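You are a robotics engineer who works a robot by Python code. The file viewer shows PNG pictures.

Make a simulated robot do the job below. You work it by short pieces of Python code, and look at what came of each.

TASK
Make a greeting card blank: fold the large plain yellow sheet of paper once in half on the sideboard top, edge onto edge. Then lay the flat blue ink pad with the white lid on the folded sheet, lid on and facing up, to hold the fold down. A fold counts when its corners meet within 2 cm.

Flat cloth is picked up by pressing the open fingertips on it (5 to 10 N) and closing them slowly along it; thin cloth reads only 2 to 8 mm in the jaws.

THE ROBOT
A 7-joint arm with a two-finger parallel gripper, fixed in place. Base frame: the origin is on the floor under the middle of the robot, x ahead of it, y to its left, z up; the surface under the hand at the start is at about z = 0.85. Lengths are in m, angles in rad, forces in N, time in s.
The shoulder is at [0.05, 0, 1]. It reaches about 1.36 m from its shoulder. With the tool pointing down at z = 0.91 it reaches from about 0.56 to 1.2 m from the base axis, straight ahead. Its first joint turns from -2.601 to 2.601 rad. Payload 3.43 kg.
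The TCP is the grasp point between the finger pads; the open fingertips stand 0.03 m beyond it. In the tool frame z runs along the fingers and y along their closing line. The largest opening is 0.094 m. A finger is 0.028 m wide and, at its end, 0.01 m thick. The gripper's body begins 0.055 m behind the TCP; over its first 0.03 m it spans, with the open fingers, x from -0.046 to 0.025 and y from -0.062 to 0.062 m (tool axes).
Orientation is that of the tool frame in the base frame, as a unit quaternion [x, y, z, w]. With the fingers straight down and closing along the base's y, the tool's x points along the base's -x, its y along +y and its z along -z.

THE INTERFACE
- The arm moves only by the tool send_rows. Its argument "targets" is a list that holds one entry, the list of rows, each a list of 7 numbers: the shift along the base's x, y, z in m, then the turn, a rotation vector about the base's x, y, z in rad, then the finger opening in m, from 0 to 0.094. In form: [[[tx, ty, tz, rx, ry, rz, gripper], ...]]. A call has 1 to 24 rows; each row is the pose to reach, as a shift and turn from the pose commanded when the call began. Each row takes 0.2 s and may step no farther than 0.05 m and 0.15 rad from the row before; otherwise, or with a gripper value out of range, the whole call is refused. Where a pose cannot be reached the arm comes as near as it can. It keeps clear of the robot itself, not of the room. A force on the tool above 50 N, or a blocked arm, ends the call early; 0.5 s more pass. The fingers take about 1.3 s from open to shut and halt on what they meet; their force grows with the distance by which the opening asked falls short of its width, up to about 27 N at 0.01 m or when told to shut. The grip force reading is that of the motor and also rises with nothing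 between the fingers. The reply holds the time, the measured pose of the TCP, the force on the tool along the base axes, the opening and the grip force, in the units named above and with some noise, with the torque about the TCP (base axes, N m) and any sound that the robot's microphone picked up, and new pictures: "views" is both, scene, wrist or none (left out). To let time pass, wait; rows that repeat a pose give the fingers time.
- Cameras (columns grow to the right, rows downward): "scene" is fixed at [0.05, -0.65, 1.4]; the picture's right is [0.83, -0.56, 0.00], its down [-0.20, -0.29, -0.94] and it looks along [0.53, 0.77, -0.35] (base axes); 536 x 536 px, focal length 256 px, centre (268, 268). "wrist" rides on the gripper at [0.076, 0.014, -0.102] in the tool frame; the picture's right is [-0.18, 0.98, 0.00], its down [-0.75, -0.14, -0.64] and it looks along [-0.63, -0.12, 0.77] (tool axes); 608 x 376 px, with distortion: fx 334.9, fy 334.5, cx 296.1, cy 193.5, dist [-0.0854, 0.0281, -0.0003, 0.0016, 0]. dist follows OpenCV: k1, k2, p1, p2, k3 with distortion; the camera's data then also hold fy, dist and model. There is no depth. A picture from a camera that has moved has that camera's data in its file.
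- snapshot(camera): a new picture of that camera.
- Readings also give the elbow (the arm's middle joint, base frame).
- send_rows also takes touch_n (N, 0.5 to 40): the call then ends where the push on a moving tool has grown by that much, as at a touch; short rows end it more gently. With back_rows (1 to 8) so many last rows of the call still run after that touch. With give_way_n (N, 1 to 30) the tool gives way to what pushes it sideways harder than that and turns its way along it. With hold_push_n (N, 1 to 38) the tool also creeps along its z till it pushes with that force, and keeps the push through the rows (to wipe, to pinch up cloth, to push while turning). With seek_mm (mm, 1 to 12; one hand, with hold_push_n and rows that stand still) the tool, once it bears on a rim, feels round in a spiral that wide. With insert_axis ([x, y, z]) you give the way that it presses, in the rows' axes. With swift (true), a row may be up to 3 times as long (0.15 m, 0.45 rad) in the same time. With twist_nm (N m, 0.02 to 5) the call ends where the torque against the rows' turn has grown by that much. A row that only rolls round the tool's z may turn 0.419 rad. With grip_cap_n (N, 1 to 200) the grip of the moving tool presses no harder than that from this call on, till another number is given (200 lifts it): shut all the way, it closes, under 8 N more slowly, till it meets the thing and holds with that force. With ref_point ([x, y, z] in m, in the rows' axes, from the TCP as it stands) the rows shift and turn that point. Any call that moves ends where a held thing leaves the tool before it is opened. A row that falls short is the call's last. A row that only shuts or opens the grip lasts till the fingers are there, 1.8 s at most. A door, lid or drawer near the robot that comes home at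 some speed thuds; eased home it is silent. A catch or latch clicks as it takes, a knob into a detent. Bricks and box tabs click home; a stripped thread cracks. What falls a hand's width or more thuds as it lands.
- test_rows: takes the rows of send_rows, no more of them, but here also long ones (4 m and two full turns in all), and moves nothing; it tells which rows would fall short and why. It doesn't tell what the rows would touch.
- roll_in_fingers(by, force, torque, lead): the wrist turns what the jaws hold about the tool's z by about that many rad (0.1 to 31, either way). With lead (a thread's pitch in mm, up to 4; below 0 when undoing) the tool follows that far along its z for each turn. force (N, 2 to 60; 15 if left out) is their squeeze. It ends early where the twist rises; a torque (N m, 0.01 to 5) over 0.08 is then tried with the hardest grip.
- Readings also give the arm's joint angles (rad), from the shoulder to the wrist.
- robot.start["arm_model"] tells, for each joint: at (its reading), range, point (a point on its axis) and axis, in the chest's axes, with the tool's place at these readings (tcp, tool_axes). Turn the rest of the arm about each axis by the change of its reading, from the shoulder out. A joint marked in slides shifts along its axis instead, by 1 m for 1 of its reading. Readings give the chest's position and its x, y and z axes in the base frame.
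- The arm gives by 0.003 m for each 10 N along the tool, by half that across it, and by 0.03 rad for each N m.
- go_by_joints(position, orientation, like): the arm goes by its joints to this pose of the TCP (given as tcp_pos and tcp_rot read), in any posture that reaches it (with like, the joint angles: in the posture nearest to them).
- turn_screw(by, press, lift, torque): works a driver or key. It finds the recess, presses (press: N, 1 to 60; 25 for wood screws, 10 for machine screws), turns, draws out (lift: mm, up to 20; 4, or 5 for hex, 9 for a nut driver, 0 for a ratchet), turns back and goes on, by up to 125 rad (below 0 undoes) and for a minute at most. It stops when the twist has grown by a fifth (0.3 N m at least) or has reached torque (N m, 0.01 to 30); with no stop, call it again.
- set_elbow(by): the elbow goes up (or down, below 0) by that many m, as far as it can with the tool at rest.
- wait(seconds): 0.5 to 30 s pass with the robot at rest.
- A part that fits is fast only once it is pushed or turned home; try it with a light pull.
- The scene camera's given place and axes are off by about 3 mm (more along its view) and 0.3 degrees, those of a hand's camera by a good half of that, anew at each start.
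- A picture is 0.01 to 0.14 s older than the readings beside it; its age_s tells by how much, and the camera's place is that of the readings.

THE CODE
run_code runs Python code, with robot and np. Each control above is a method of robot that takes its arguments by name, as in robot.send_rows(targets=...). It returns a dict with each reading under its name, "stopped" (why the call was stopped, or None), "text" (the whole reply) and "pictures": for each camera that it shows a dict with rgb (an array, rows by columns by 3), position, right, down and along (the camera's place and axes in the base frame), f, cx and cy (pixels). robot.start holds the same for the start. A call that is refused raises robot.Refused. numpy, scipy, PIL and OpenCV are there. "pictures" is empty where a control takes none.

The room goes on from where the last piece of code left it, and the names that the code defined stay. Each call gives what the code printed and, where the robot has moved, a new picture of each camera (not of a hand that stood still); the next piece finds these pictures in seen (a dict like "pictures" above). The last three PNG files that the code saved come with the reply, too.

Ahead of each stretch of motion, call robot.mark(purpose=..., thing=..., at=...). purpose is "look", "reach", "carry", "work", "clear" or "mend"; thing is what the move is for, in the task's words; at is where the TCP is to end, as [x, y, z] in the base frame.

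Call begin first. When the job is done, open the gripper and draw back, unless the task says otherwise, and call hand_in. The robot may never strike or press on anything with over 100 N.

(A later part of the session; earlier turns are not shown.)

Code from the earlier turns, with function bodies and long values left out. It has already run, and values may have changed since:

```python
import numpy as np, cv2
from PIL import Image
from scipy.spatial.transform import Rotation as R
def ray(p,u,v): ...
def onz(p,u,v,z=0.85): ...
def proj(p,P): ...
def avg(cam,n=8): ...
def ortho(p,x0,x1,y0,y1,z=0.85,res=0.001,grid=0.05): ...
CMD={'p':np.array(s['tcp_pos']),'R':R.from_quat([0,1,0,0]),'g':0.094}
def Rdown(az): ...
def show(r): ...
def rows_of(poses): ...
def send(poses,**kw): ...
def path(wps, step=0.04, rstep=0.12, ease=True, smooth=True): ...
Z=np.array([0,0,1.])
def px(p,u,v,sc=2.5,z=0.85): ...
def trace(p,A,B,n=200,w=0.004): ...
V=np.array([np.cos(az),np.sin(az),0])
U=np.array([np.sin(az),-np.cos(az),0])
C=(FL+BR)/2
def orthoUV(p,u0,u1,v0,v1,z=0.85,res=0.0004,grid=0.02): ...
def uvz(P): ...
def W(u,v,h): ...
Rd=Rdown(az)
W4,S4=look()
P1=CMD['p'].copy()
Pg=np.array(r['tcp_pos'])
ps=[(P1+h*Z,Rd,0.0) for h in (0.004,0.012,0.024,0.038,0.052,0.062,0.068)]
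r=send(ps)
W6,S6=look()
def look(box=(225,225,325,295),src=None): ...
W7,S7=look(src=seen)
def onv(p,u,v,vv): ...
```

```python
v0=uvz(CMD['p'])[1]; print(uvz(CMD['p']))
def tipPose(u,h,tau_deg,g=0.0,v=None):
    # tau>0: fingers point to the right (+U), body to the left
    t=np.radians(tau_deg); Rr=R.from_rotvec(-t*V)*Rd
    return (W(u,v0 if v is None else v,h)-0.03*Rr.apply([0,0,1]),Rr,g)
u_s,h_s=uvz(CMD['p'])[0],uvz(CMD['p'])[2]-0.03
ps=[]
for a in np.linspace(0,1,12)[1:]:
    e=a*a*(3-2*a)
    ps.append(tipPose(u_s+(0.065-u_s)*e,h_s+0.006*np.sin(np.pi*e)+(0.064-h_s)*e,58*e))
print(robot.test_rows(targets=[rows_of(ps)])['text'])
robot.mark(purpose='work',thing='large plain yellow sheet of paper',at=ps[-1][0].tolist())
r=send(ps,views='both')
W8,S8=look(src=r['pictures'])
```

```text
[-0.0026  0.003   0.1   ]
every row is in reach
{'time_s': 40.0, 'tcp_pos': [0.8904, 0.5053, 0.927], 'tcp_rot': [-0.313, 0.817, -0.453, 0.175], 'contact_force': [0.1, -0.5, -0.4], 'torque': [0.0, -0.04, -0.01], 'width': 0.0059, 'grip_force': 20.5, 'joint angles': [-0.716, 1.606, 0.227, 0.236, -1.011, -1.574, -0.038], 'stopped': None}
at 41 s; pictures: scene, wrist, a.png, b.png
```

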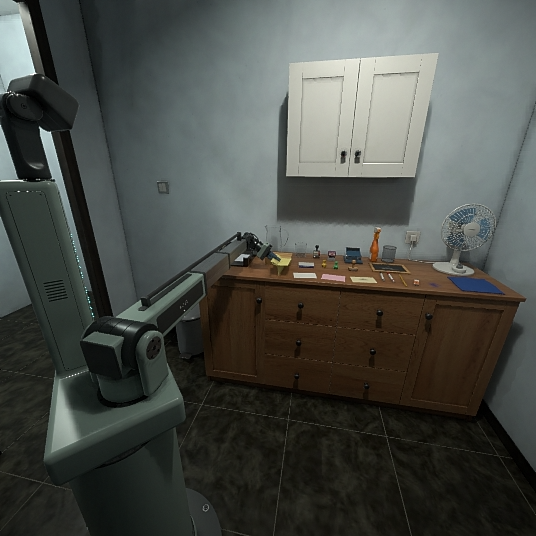

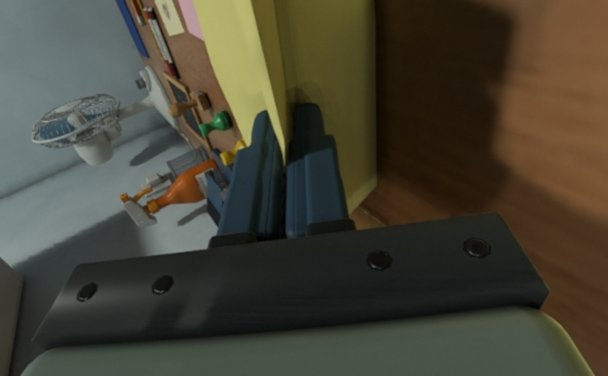

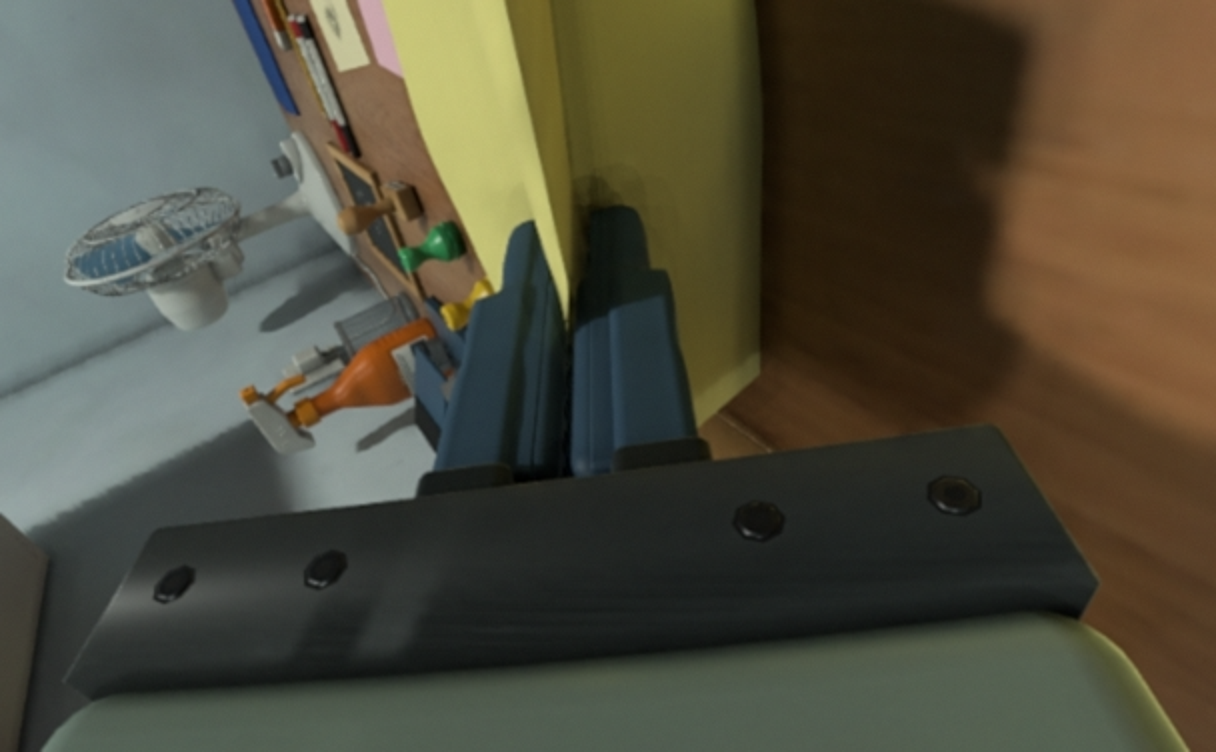

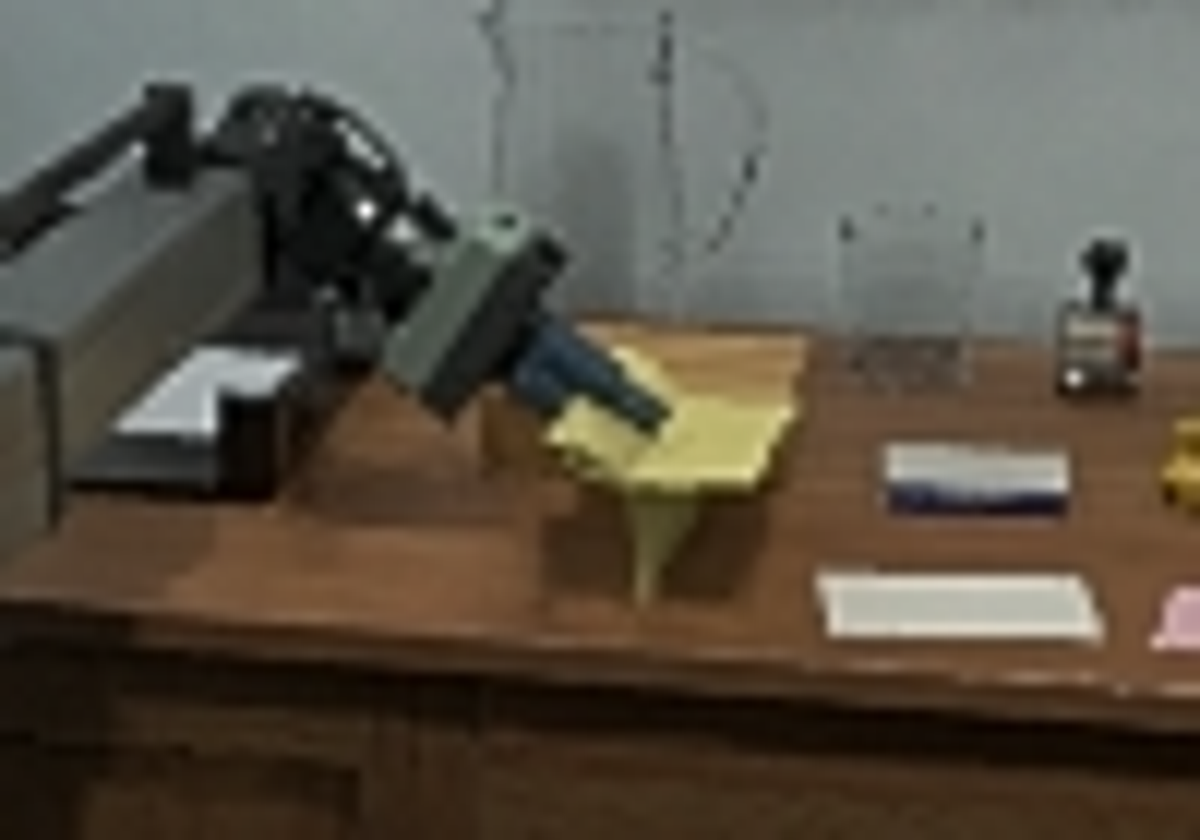

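```python
ps=[]
for a in np.linspace(0,1,13)[1:]:
    e=0.5*a+0.5*a*a*(3-2*a)
    phi=np.radians(8+(83-8)*e)
    ue=0.073-0.012*e
    tau=58-36*(0.35*e+0.65*e**2.2)
    u,h=ue-0.0625*np.sin(phi),0.0015+0.0625*np.cos(phi)
    ps.append(tipPose(u,h,tau))
    t=np.radians(tau); print(round(u,4),round(h,4),round(tau,1),'body corner h',round(h+0.085*np.cos(t)-0.062*np.sin(t),3),'finger h',round(h-0.013*np.sin(t),4))
robot.mark(purpose='work',thing='large plain yellow sheet of paper',at=ps[-1][0].tolist())
r=send(ps,views='both')
W9,S9=look(src=r['pictures'])
```

```text
0.0595 0.0627 57.3 body corner h 0.056 finger h 0.0517
0.0533 0.0613 56.3 body corner h 0.057 finger h 0.0504
0.0459 0.0589 54.7 body corner h 0.057 finger h 0.0483
0.038 0.0555 52.7 body corner h 0.058 finger h 0.0452
0.03 0.0509 49.9 body corner h 0.058 finger h 0.041
0.0224 0.0453 46.6 body corner h 0.059 finger h 0.0359
0.0157 0.0389 42.7 body corner h 0.059 finger h 0.0301
0.01 0.032 38.3 body corner h 0.06 finger h 0.0239
0.0056 0.0251 33.8 body corner h 0.061 finger h 0.0179
0.0024 0.0188 29.3 body corner h 0.063 finger h 0.0124
0.0002 0.0133 25.2 body corner h 0.064 finger h 0.0077
-0.001 0.0091 22.0 body corner h 0.065 finger h 0.0042
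{'time_s': 44.6, 'tcp_pos': [0.8564, 0.5435, 0.884], 'tcp_rot': [-0.352, 0.916, -0.18, 0.068], 'contact_force': [0.4, -0.2, 0.2], 'torque': [-0.03, -0.03, 0.0], 'width': 0.0059, 'grip_force': 20.7, 'joint angles': [-0.67, 1.642, 0.229, 0.239, -0.386, -1.618, -0.087], 'stopped': None}
at 45 s; pictures: scene, wrist, a.png, b.png
```

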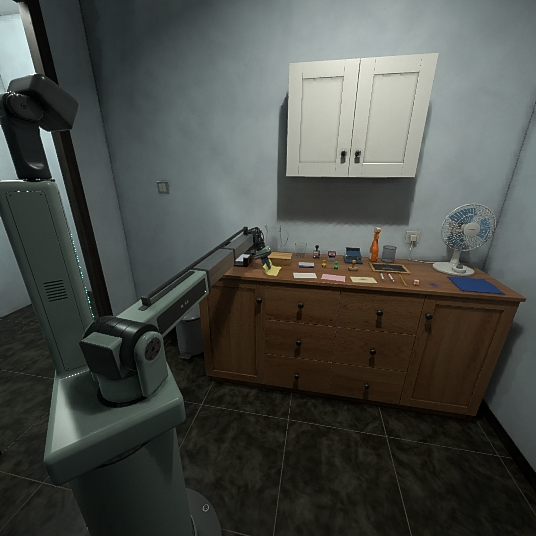

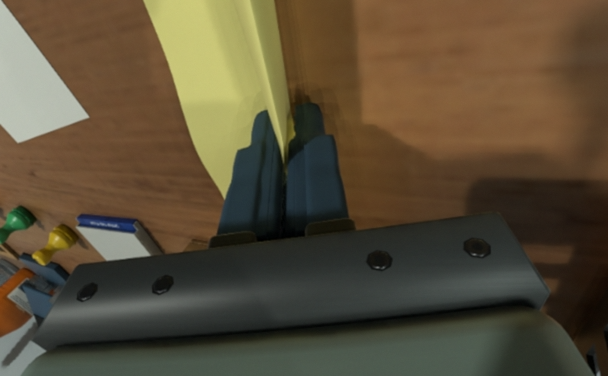

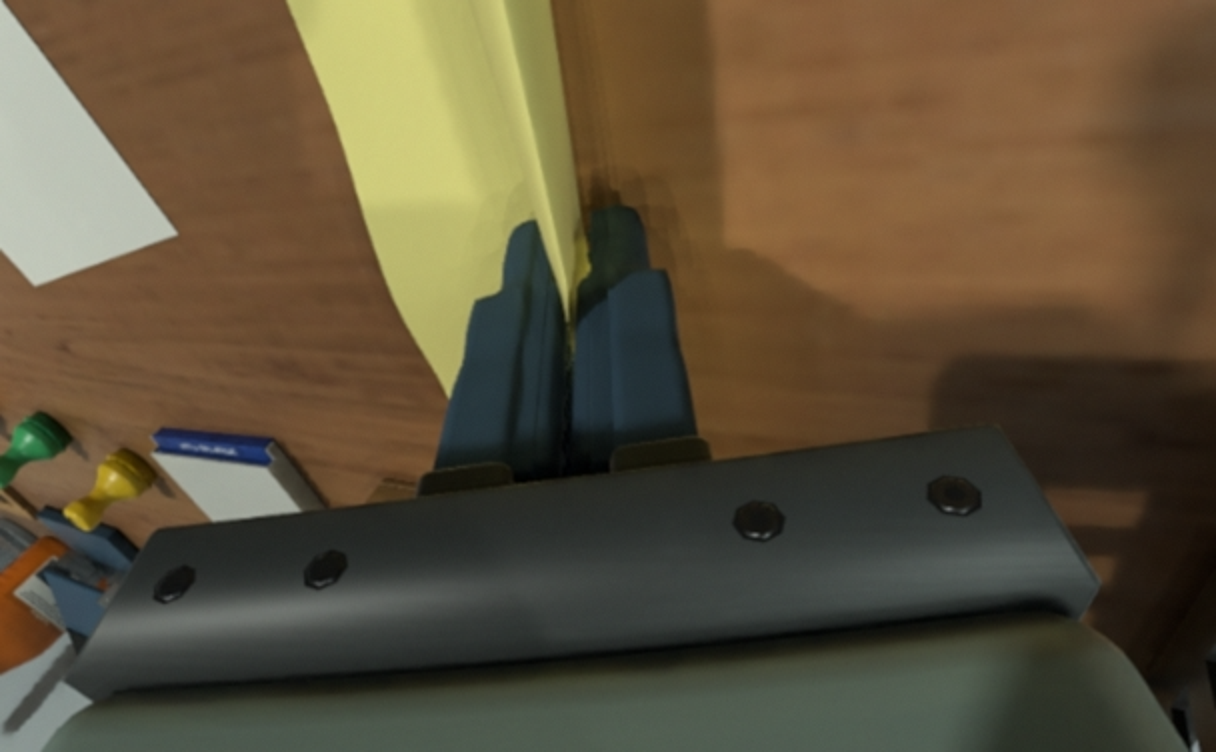

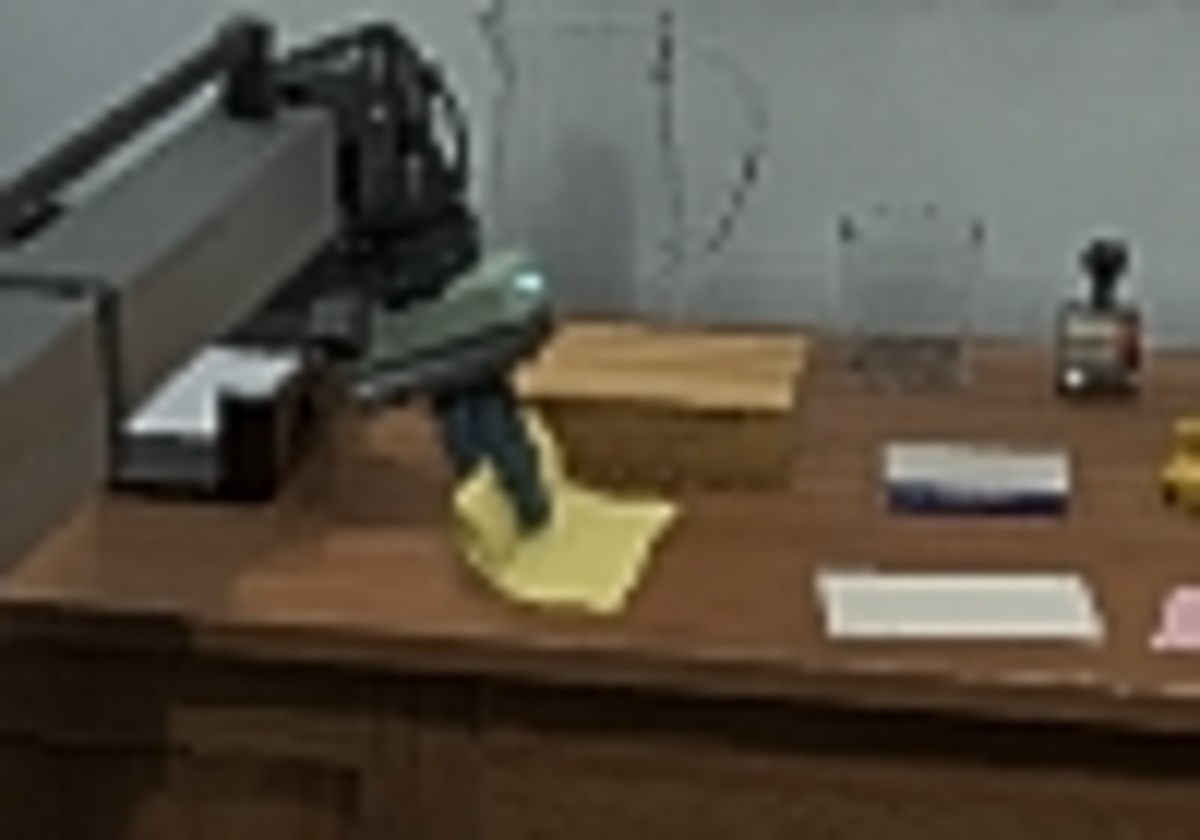

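```python
seq=[(-0.0015,0.008,17),(-0.002,0.007,11),(-0.002,0.006,5),(-0.002,0.006,2),(-0.001,0.012,1),(0.003,0.026,0),(0.009,0.043,-2),(0.013,0.058,-5),(0.014,0.066,-8)]
ps=[tipPose(*q) for q in seq]
robot.mark(purpose='work',thing='large plain yellow sheet of paper',at=ps[-1][0].tolist())
r=send(ps,views='both')
W10,S10=look(src=r['pictures'])
```

```text
{'time_s': 48.6, 'tcp_pos': [0.875, 0.5203, 0.944], 'tcp_rot': [-0.358, 0.931, 0.066, -0.026], 'contact_force': [-0.1, -0.1, 0.8], 'torque': [-0.03, 0.01, 0.03], 'width': 0.0059, 'grip_force': 20.9, 'joint angles': [-0.534, 1.714, 0.241, 0.251, 0.14, -1.742, -0.176], 'stopped': None}
at 49 s; pictures: scene, wrist, a.png, b.png
```

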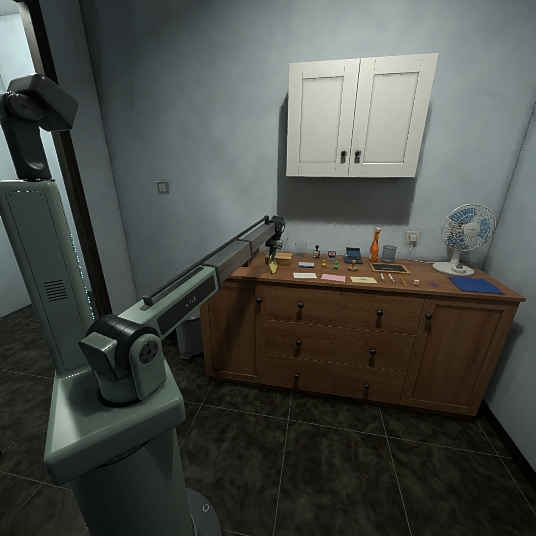

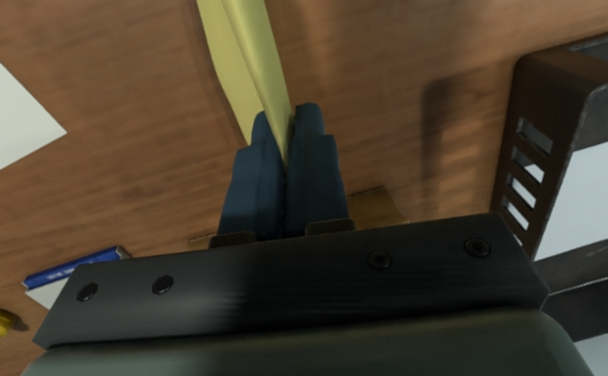

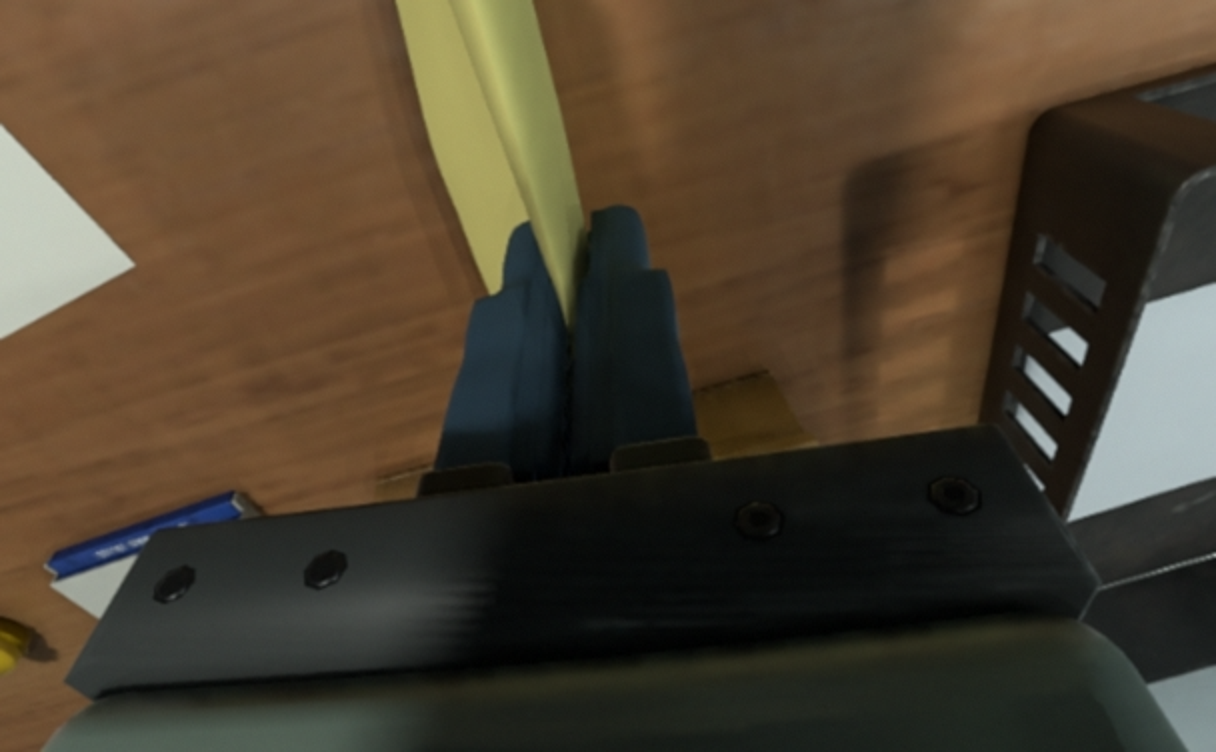

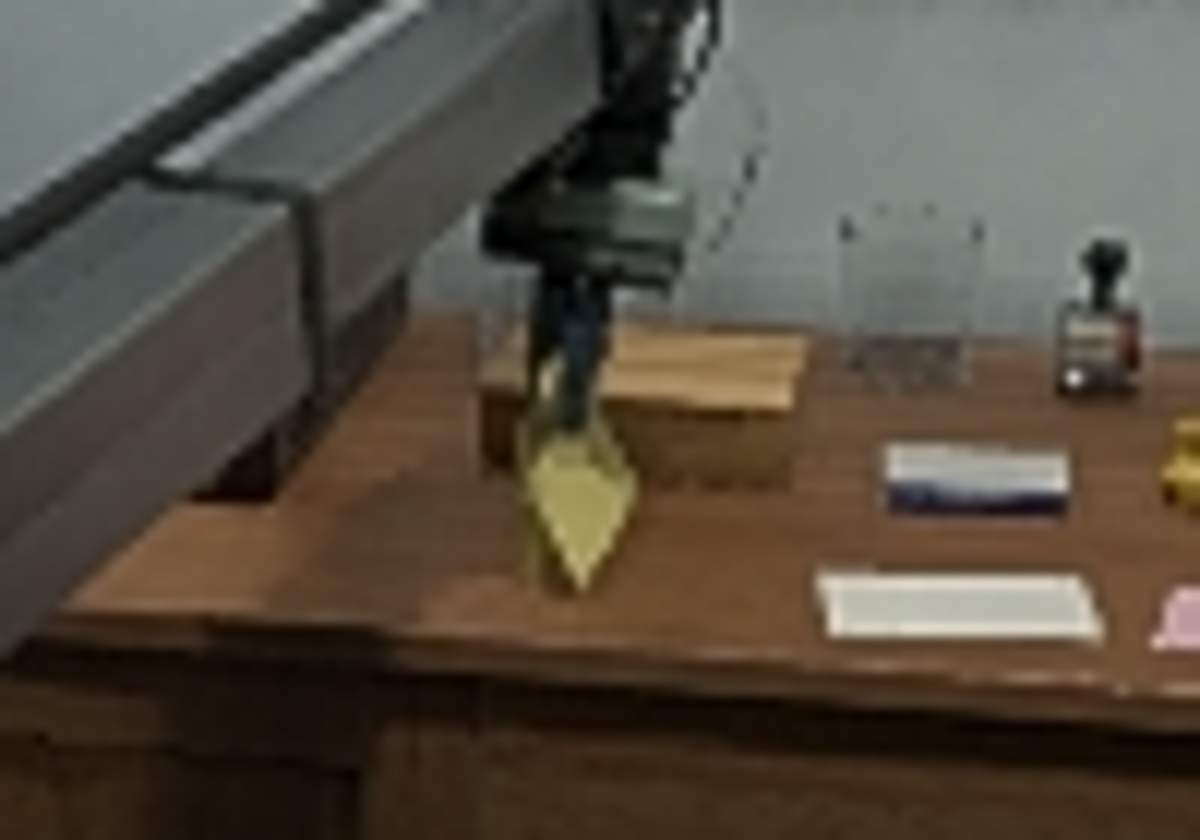

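```python
S11=avg('scene',3)
def prof(p,vv,u0=-0.08,u1=0.12,h0=-0.02,h1=0.14,res=0.0002,gam=0.6):
    us=np.arange(u0,u1,res); hs=np.arange(h1,h0,-res)
    A,B=np.meshgrid(us,hs); P=C+A.reshape(-1,1)*U+B.reshape(-1,1)*Z+vv*V
    uv=proj(p,P).astype(np.float32)
    o=cv2.remap(p['rgb'],uv[:,0].reshape(A.shape),uv[:,1].reshape(A.shape),cv2.INTER_CUBIC)
    o=np.ascontiguousarray(np.clip(255*(o/255.)**gam,0,255).astype(np.uint8))
    for gx in np.arange(np.ceil(u0/.02)*.02,u1,.02):
        i=int(round((gx-u0)/res)); o[::6,min(i,o.shape[1]-1)]=(0,200,255); cv2.putText(o,'%d'%round(gx*1000),(i+2,12),0,0.4,(255,255,255),1)
    for gy in np.arange(np.ceil(h0/.02)*.02,h1,.02):
        j=int(round((h1-gy)/res)); o[min(j,o.shape[0]-1),::6]=(0,200,255); cv2.putText(o,'%d'%round(gy*1000),(2,j-2),0,0.4,(255,255,255),1)
    return o
o=prof(S11,-0.072); Image.fromarray(o).save('a.png')
f=S11['rgb'].astype(float); y=np.clip((f[:,:,1]/(f[:,:,0]+1)-0.65)*600,0,255).astype(np.uint8)
q=dict(S11); q['rgb']=np.dstack([y]*3); Image.fromarray(prof(q,-0.072,gam=1)).save('b.png')
```

```text
at 55 s; pictures: a.png, b.png
```

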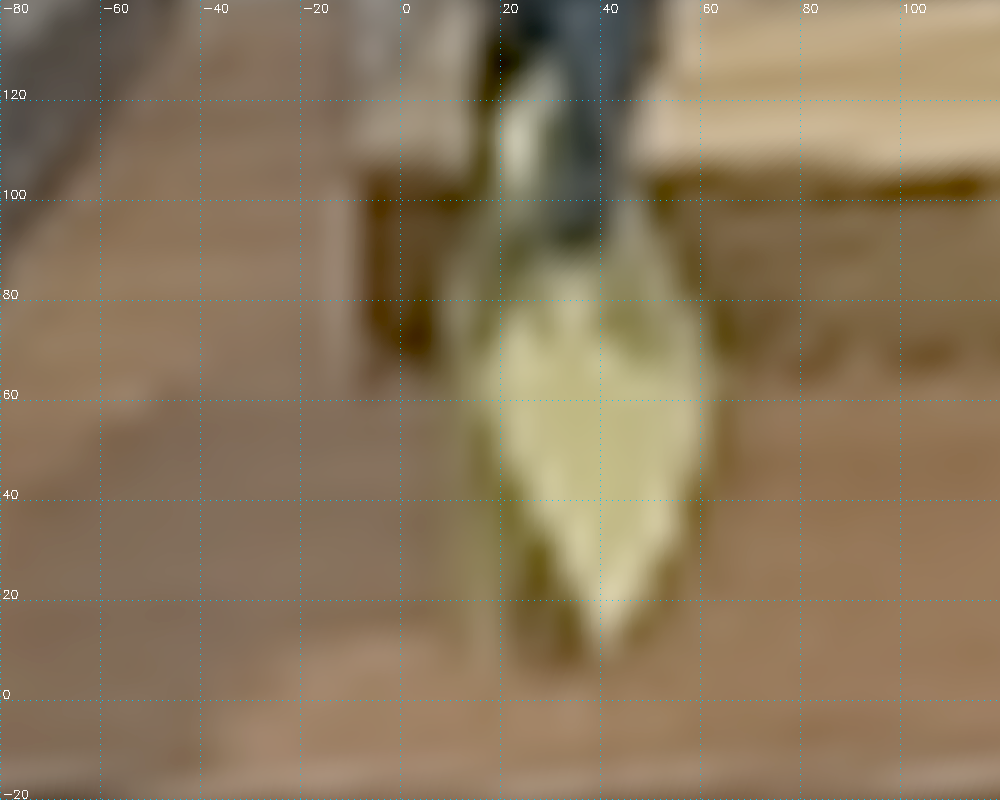

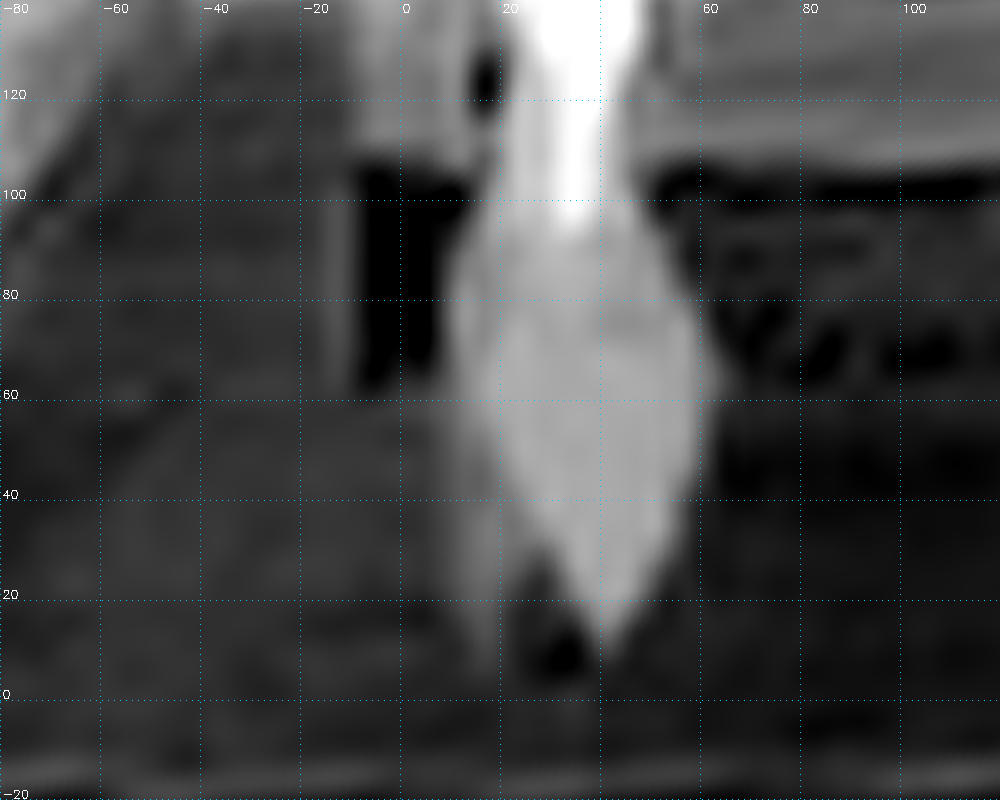

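```python
ps=[]
for a in np.linspace(0,1,9)[1:]:
    e=0.5*a+0.5*a*a*(3-2*a)
    ps.append(tipPose(0.014+(-0.028-0.014)*np.sin(e*np.pi/2),0.066+0.003*np.sin(np.pi*e)-0.002*e,-8-47*e))
for a in np.linspace(0,1,13)[1:]:
    e=0.5*a+0.5*a*a*(3-2*a)
    phi=np.radians(11+(81-11)*e)
    ue=-0.040+0.010*e
    tau=-(55-21*(0.2*e+0.8*e**2.2))
    u,h=ue+0.0625*np.sin(phi),0.0015+0.0625*np.cos(phi)
    ps.append(tipPose(u,h,tau))
print(u,h,tau)
print(robot.test_rows(targets=[rows_of(ps)])['text'])
robot.mark(purpose='work',thing='large plain yellow sheet of paper',at=ps[-1][0].tolist())
r=send(ps,views='both')
W12,S12=look(src=r['pictures'])
```

```text
0.03173052128719611 0.011277154065014432 -34.0
would fall short: row 8, 9, 10, 11, 12, 13, 14, 15, 16, 17, 18 (row 8: the arm would meet the robot's body; short by 0.002 m and 0.052 rad; another posture of the arm reaches the last pose)
{'time_s': 62.1, 'tcp_pos': [0.8618, 0.5385, 0.9295], 'tcp_rot': [-0.322, 0.839, 0.41, -0.157], 'contact_force': [-0.1, 0.4, 0.1], 'torque': [-0.04, -0.01, 0.0], 'width': 0.0059, 'grip_force': 20.9, 'joint angles': [-0.431, 1.623, 0.25, 0.26, 0.895, -1.841, -0.147], 'stopped': None}
at 63 s; pictures: scene, wrist, a.png, b.png
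```

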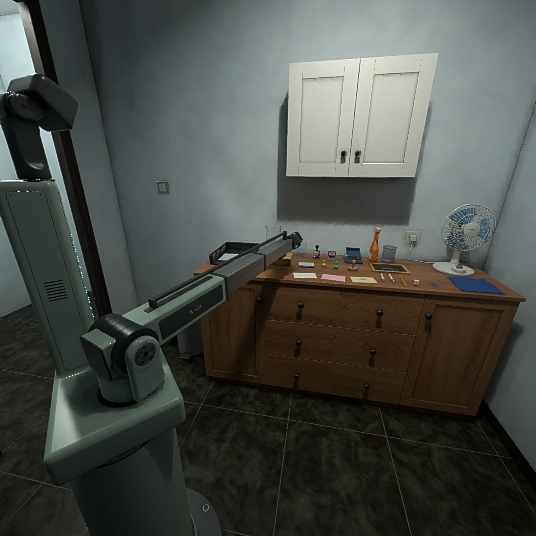

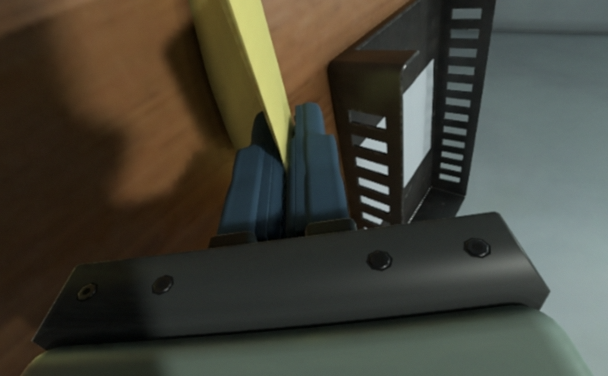

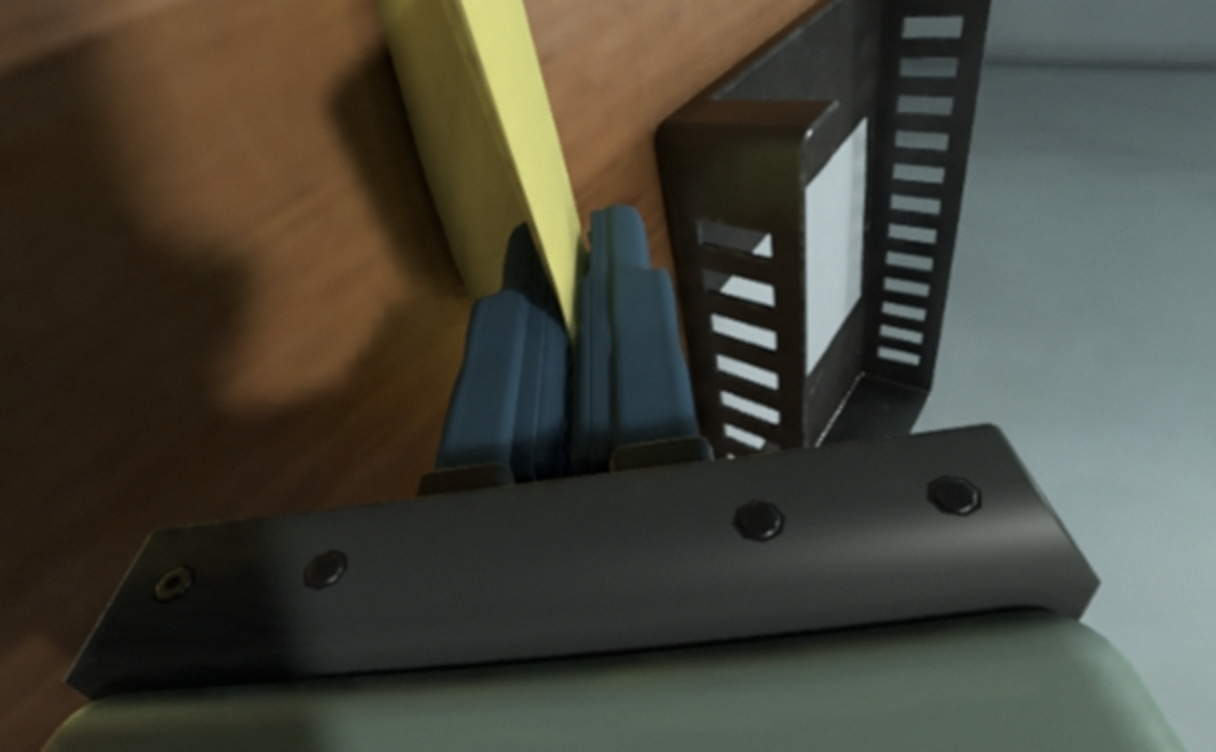

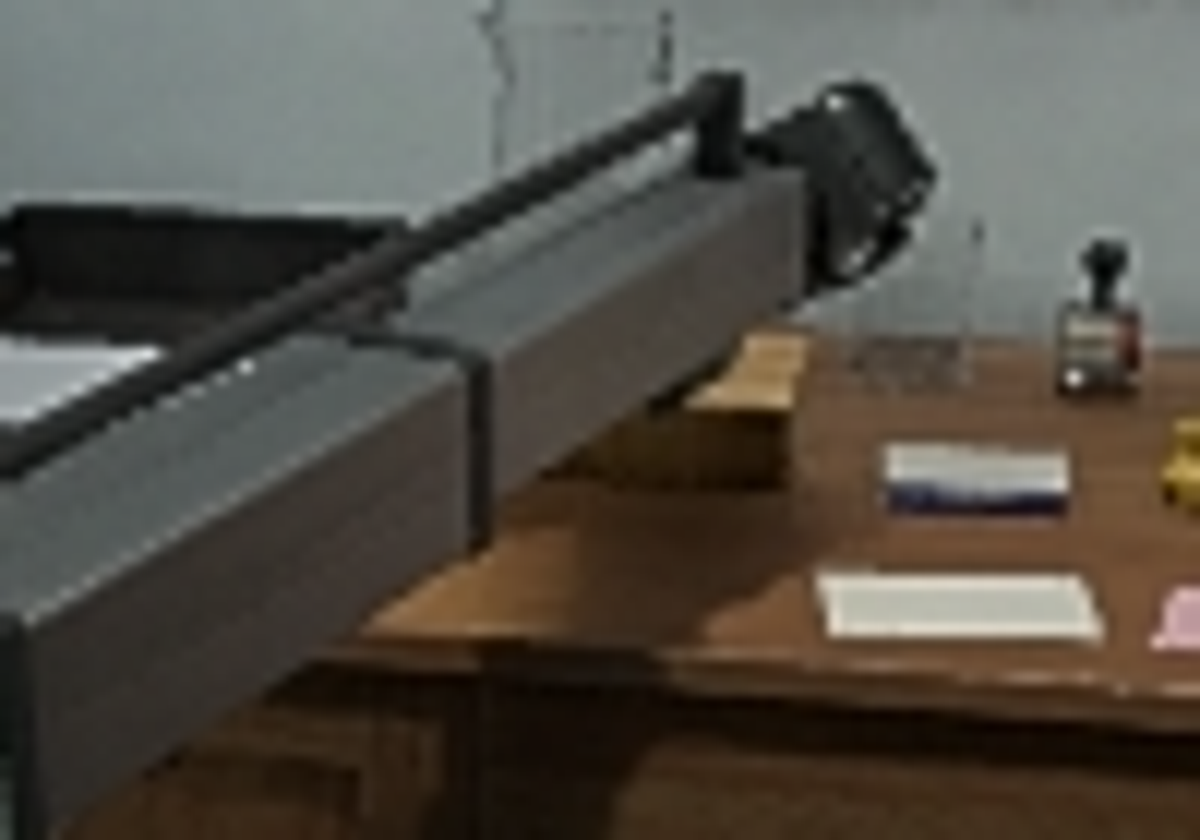

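```python
print(r['text'])
CMD.update(p=np.array(r['tcp_pos']),R=R.from_quat(r['tcp_rot']),g=0.0)
print(uvz(CMD['p']+0.03*CMD['R'].apply([0,0,1])),np.degrees((CMD['R']*Rd.inv()).as_rotvec())@np.array([U,V,Z]).T)
def tipPose2(u,h,tau_deg,yaw_deg,g=0.0,v=None):
    Ry=R.from_rotvec(np.radians(yaw_deg)*Z); Rr=Ry*R.from_rotvec(-np.radians(tau_deg)*V)*Rd
    return (W(u,v0 if v is None else v,h)-0.03*Rr.apply([0,0,1]),Rr,g)
def lay(yaw):
    ps=[]
    for a in np.linspace(0,1,13)[1:]:
        e=0.5*a+0.5*a*a*(3-2*a)
        phi=np.radians(11+(81-11)*e)
        ue=-0.038+0.008*e
        tau=-(52-18*(0.25*e+0.75*e**2.2))
        u,h=ue+0.0625*np.sin(phi),0.0015+0.0625*np.cos(phi)
        ps.append(tipPose2(u,h,tau,yaw*min(1,a*4),v=v0-0.003*e))
    return ps
for yw in (0,-2,-3,-4,-5,-6,-8):
    print(yw,robot.test_rows(targets=[rows_of(lay(yw))])['text'])
```

```text
time_s: 62.1
tcp_pos: [0.8618, 0.5385, 0.9295]
tcp_rot: [-0.322, 0.839, 0.41, -0.157]
contact_force: [-0.1, 0.4, 0.1]
torque: [-0.04, -0.01, 0.0]
width: 0.0059
grip_force: 20.9
joint angles: [-0.431, 1.623, 0.25, 0.26, 0.895, -1.841, -0.147]
elbow: [0.8759, 0.3778, 1.0477]
out of reach, approached as far as the arm can: row 8 (row 8: the arm would meet the robot's body; short by 0.002 m and 0.052 rad)
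joints allow a turn about the tool's z of: [3.142, 0.0]
chest position: [-0.0004, 0.0003, 0.9998]
chest axes: [[1.0, 0.0, 0.0], [0.0, 1.0, 0.0], [0.0, 0.0, 1.0]]
[-0.0283  0.0026  0.0611] [-0.0483 52.0743  0.1792]
0 would fall short: row 1, 2, 3, 4, 5, 6, 7, 8, 9 (row 1: the arm would meet the robot's body; short by 0.007 m and 0.0 rad; another posture of the arm reaches the last pose)
-2 every row is in reach
-3 every row is in reach
-4 every row is in reach
-5 every row is in reach
-6 every row is in reach
-8 every row is in reach
at 71 s; pictures: scene, wrist
```

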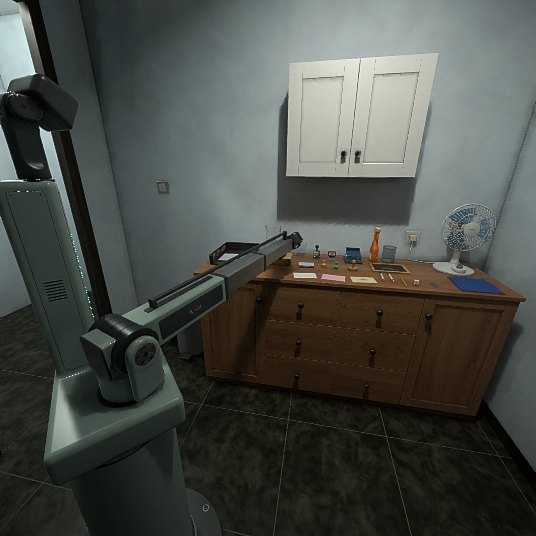

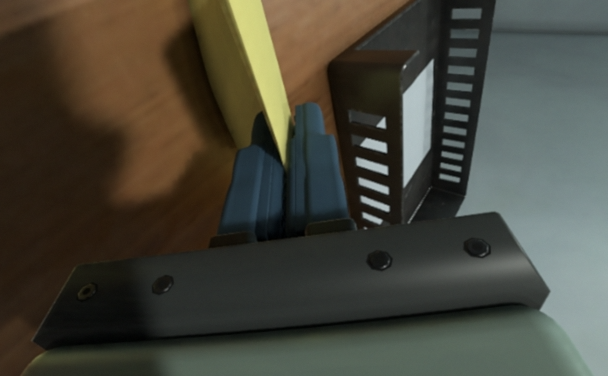

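```python
def go(ps,**kw):
    for i in range(0,len(ps),24):
        t=robot.test_rows(targets=[rows_of(ps[i:i+24])])['text']
        if 'every row is in reach' not in t: raise RuntimeError(t)
        r=send(ps[i:i+24],**kw)
        if r['stopped']: break
    return r
ps=lay(-4)
robot.mark(purpose='work',thing='large plain yellow sheet of paper',at=ps[-1][0].tolist())
r=go(ps,views='both')
W12,S12=look(src=r['pictures'])
```

```text
{'time_s': 75.0, 'tcp_pos': [0.894, 0.495, 0.887], 'tcp_rot': [-0.307, 0.905, 0.278, -0.094], 'contact_force': [0.0, 0.4, 0.3], 'torque': [0.01, 0.05, -0.05], 'width': 0.0059, 'grip_force': 20.9, 'joint angles': [-0.419, 1.623, 0.246, 0.255, 0.588, -1.744, -0.168], 'stopped': None}
at 76 s; pictures: scene, wrist, a.png, b.png
```

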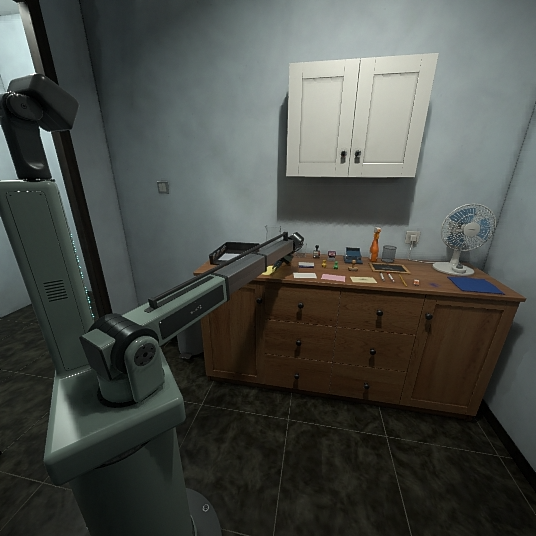

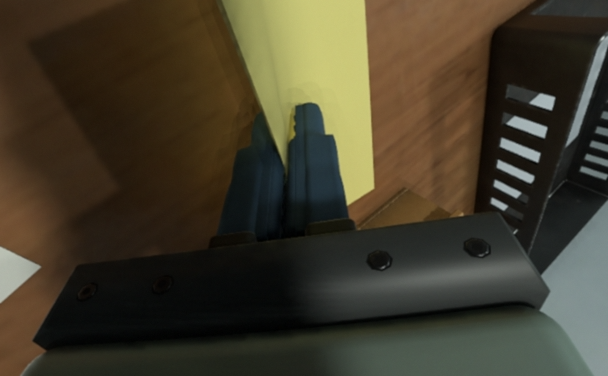

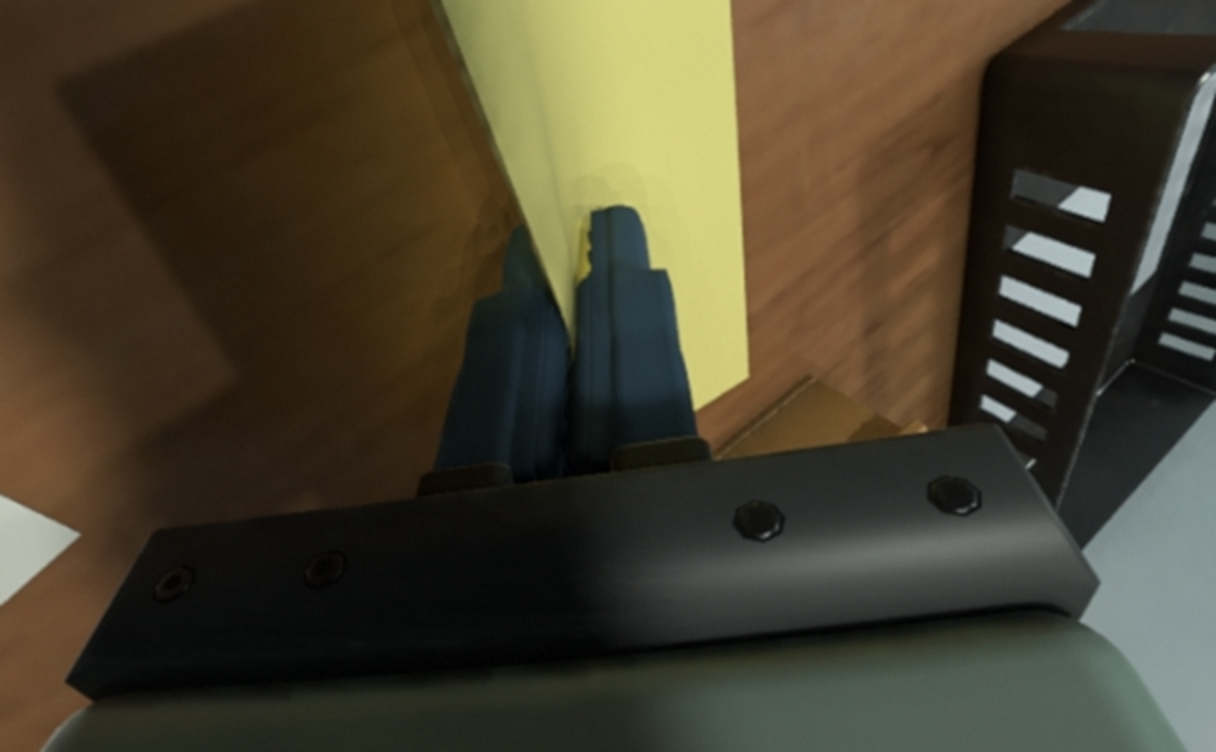

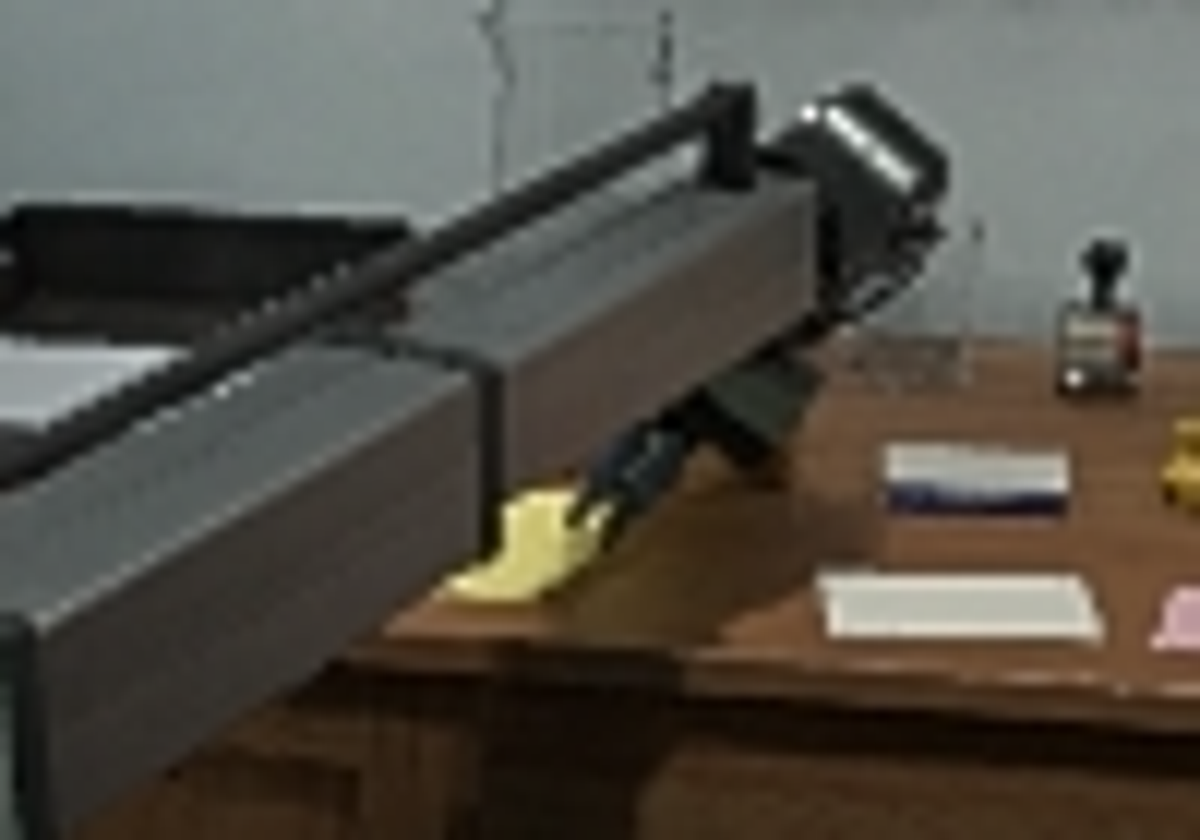

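```python
def relPose(lu,lh,tau,g,yaw=-4,v=0.0):
    # (lu,lh): tip of the lower pad
    t=np.radians(-tau); n=np.array([-np.cos(t),np.sin(t)])
    c=np.array([lu,lh])+n*g/2
    return tipPose2(c[0],c[1],tau,yaw,g,v=v)
ps=[relPose(0.0342+0.001*k,0.0098+0.0002*k,-34,g) for k,g in enumerate((0.012,0.020,0.030,0.040,0.050,0.058),1)]
robot.mark(purpose='clear',thing='large plain yellow sheet of paper',at=ps[-1][0].tolist())
r=go(ps,views='both')
W13,S13=look(src=r['pictures'])
```

```text
{'time_s': 78.9, 'tcp_pos': [0.8829, 0.5067, 0.903], 'tcp_rot': [-0.307, 0.905, 0.278, -0.093], 'contact_force': [-0.6, 0.0, -0.4], 'torque': [0.03, -0.02, -0.04], 'width': 0.0575, 'grip_force': 0.1, 'joint angles': [-0.435, 1.641, 0.244, 0.253, 0.59, -1.749, -0.145], 'stopped': None}
at 79 s; pictures: scene, wrist, a.png, b.png
```

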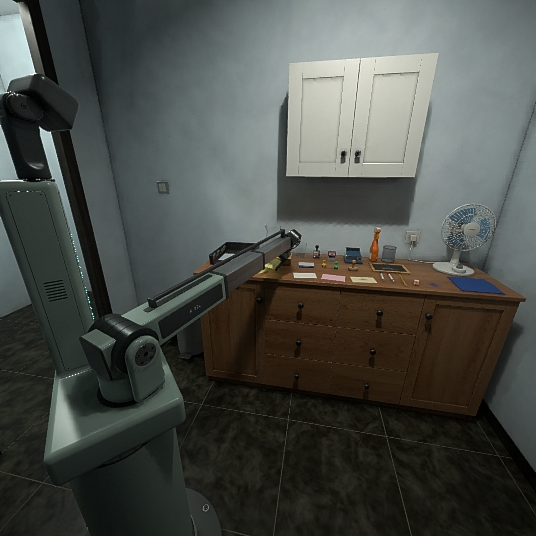

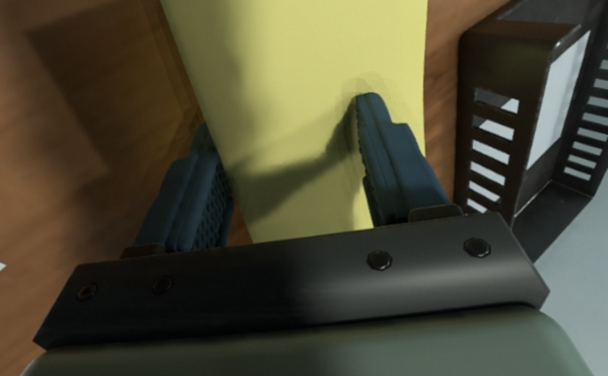

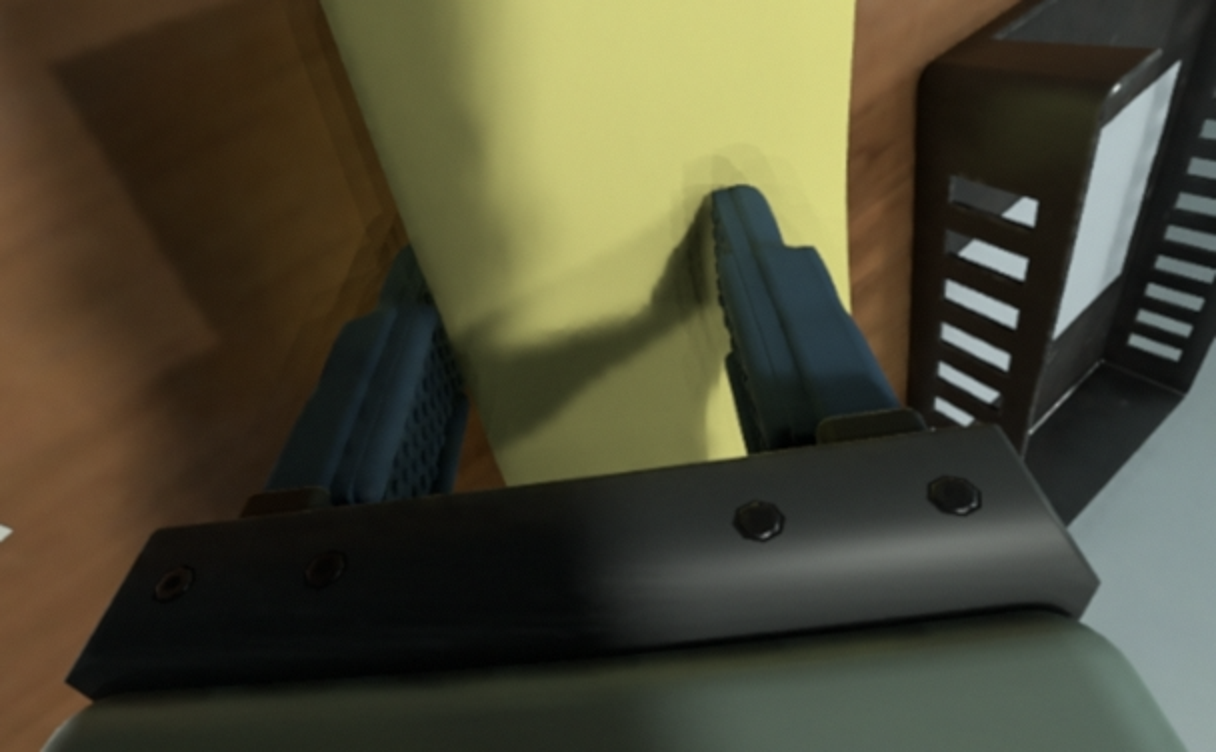

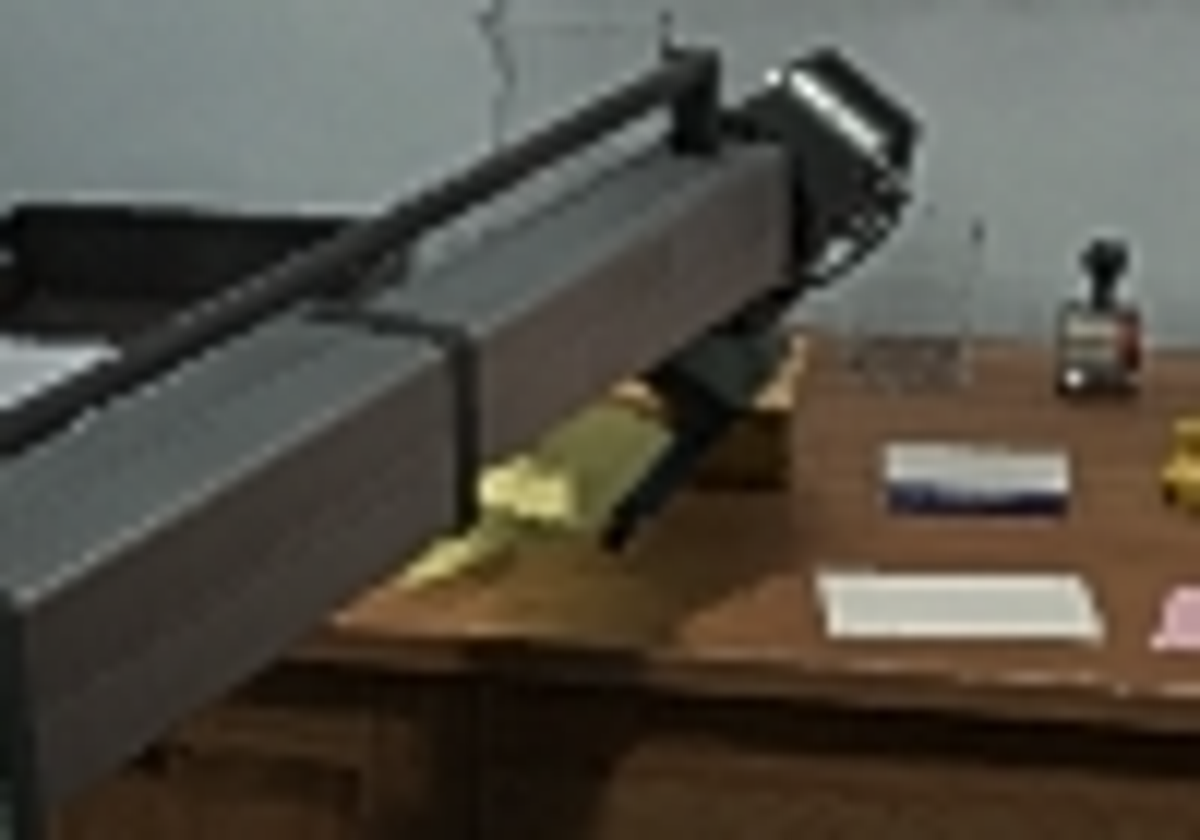

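```python
S13=avg('scene',3)
o=prof(S13,-0.074,u0=-0.10,u1=0.12,h1=0.12)
Image.fromarray(o).save('a.png')
Image.fromarray(orthoUV(W13,-0.2,0.2,-0.13,0.15,z=0.89)).save('b.png')
Rm=R.from_quat(r['tcp_rot']); 
for sg in (-1,1): print(uvz(np.array(r['tcp_pos'])+Rm.apply([0,sg*0.029,0.03])))
print(uvz(W13['position']))
```

```text
[ 0.0403 -0.0033  0.0119]
[-0.0076  0.0003  0.0444]
[ 0.0735 -0.0823  0.1454]
at 79 s; pictures: a.png, b.png
```

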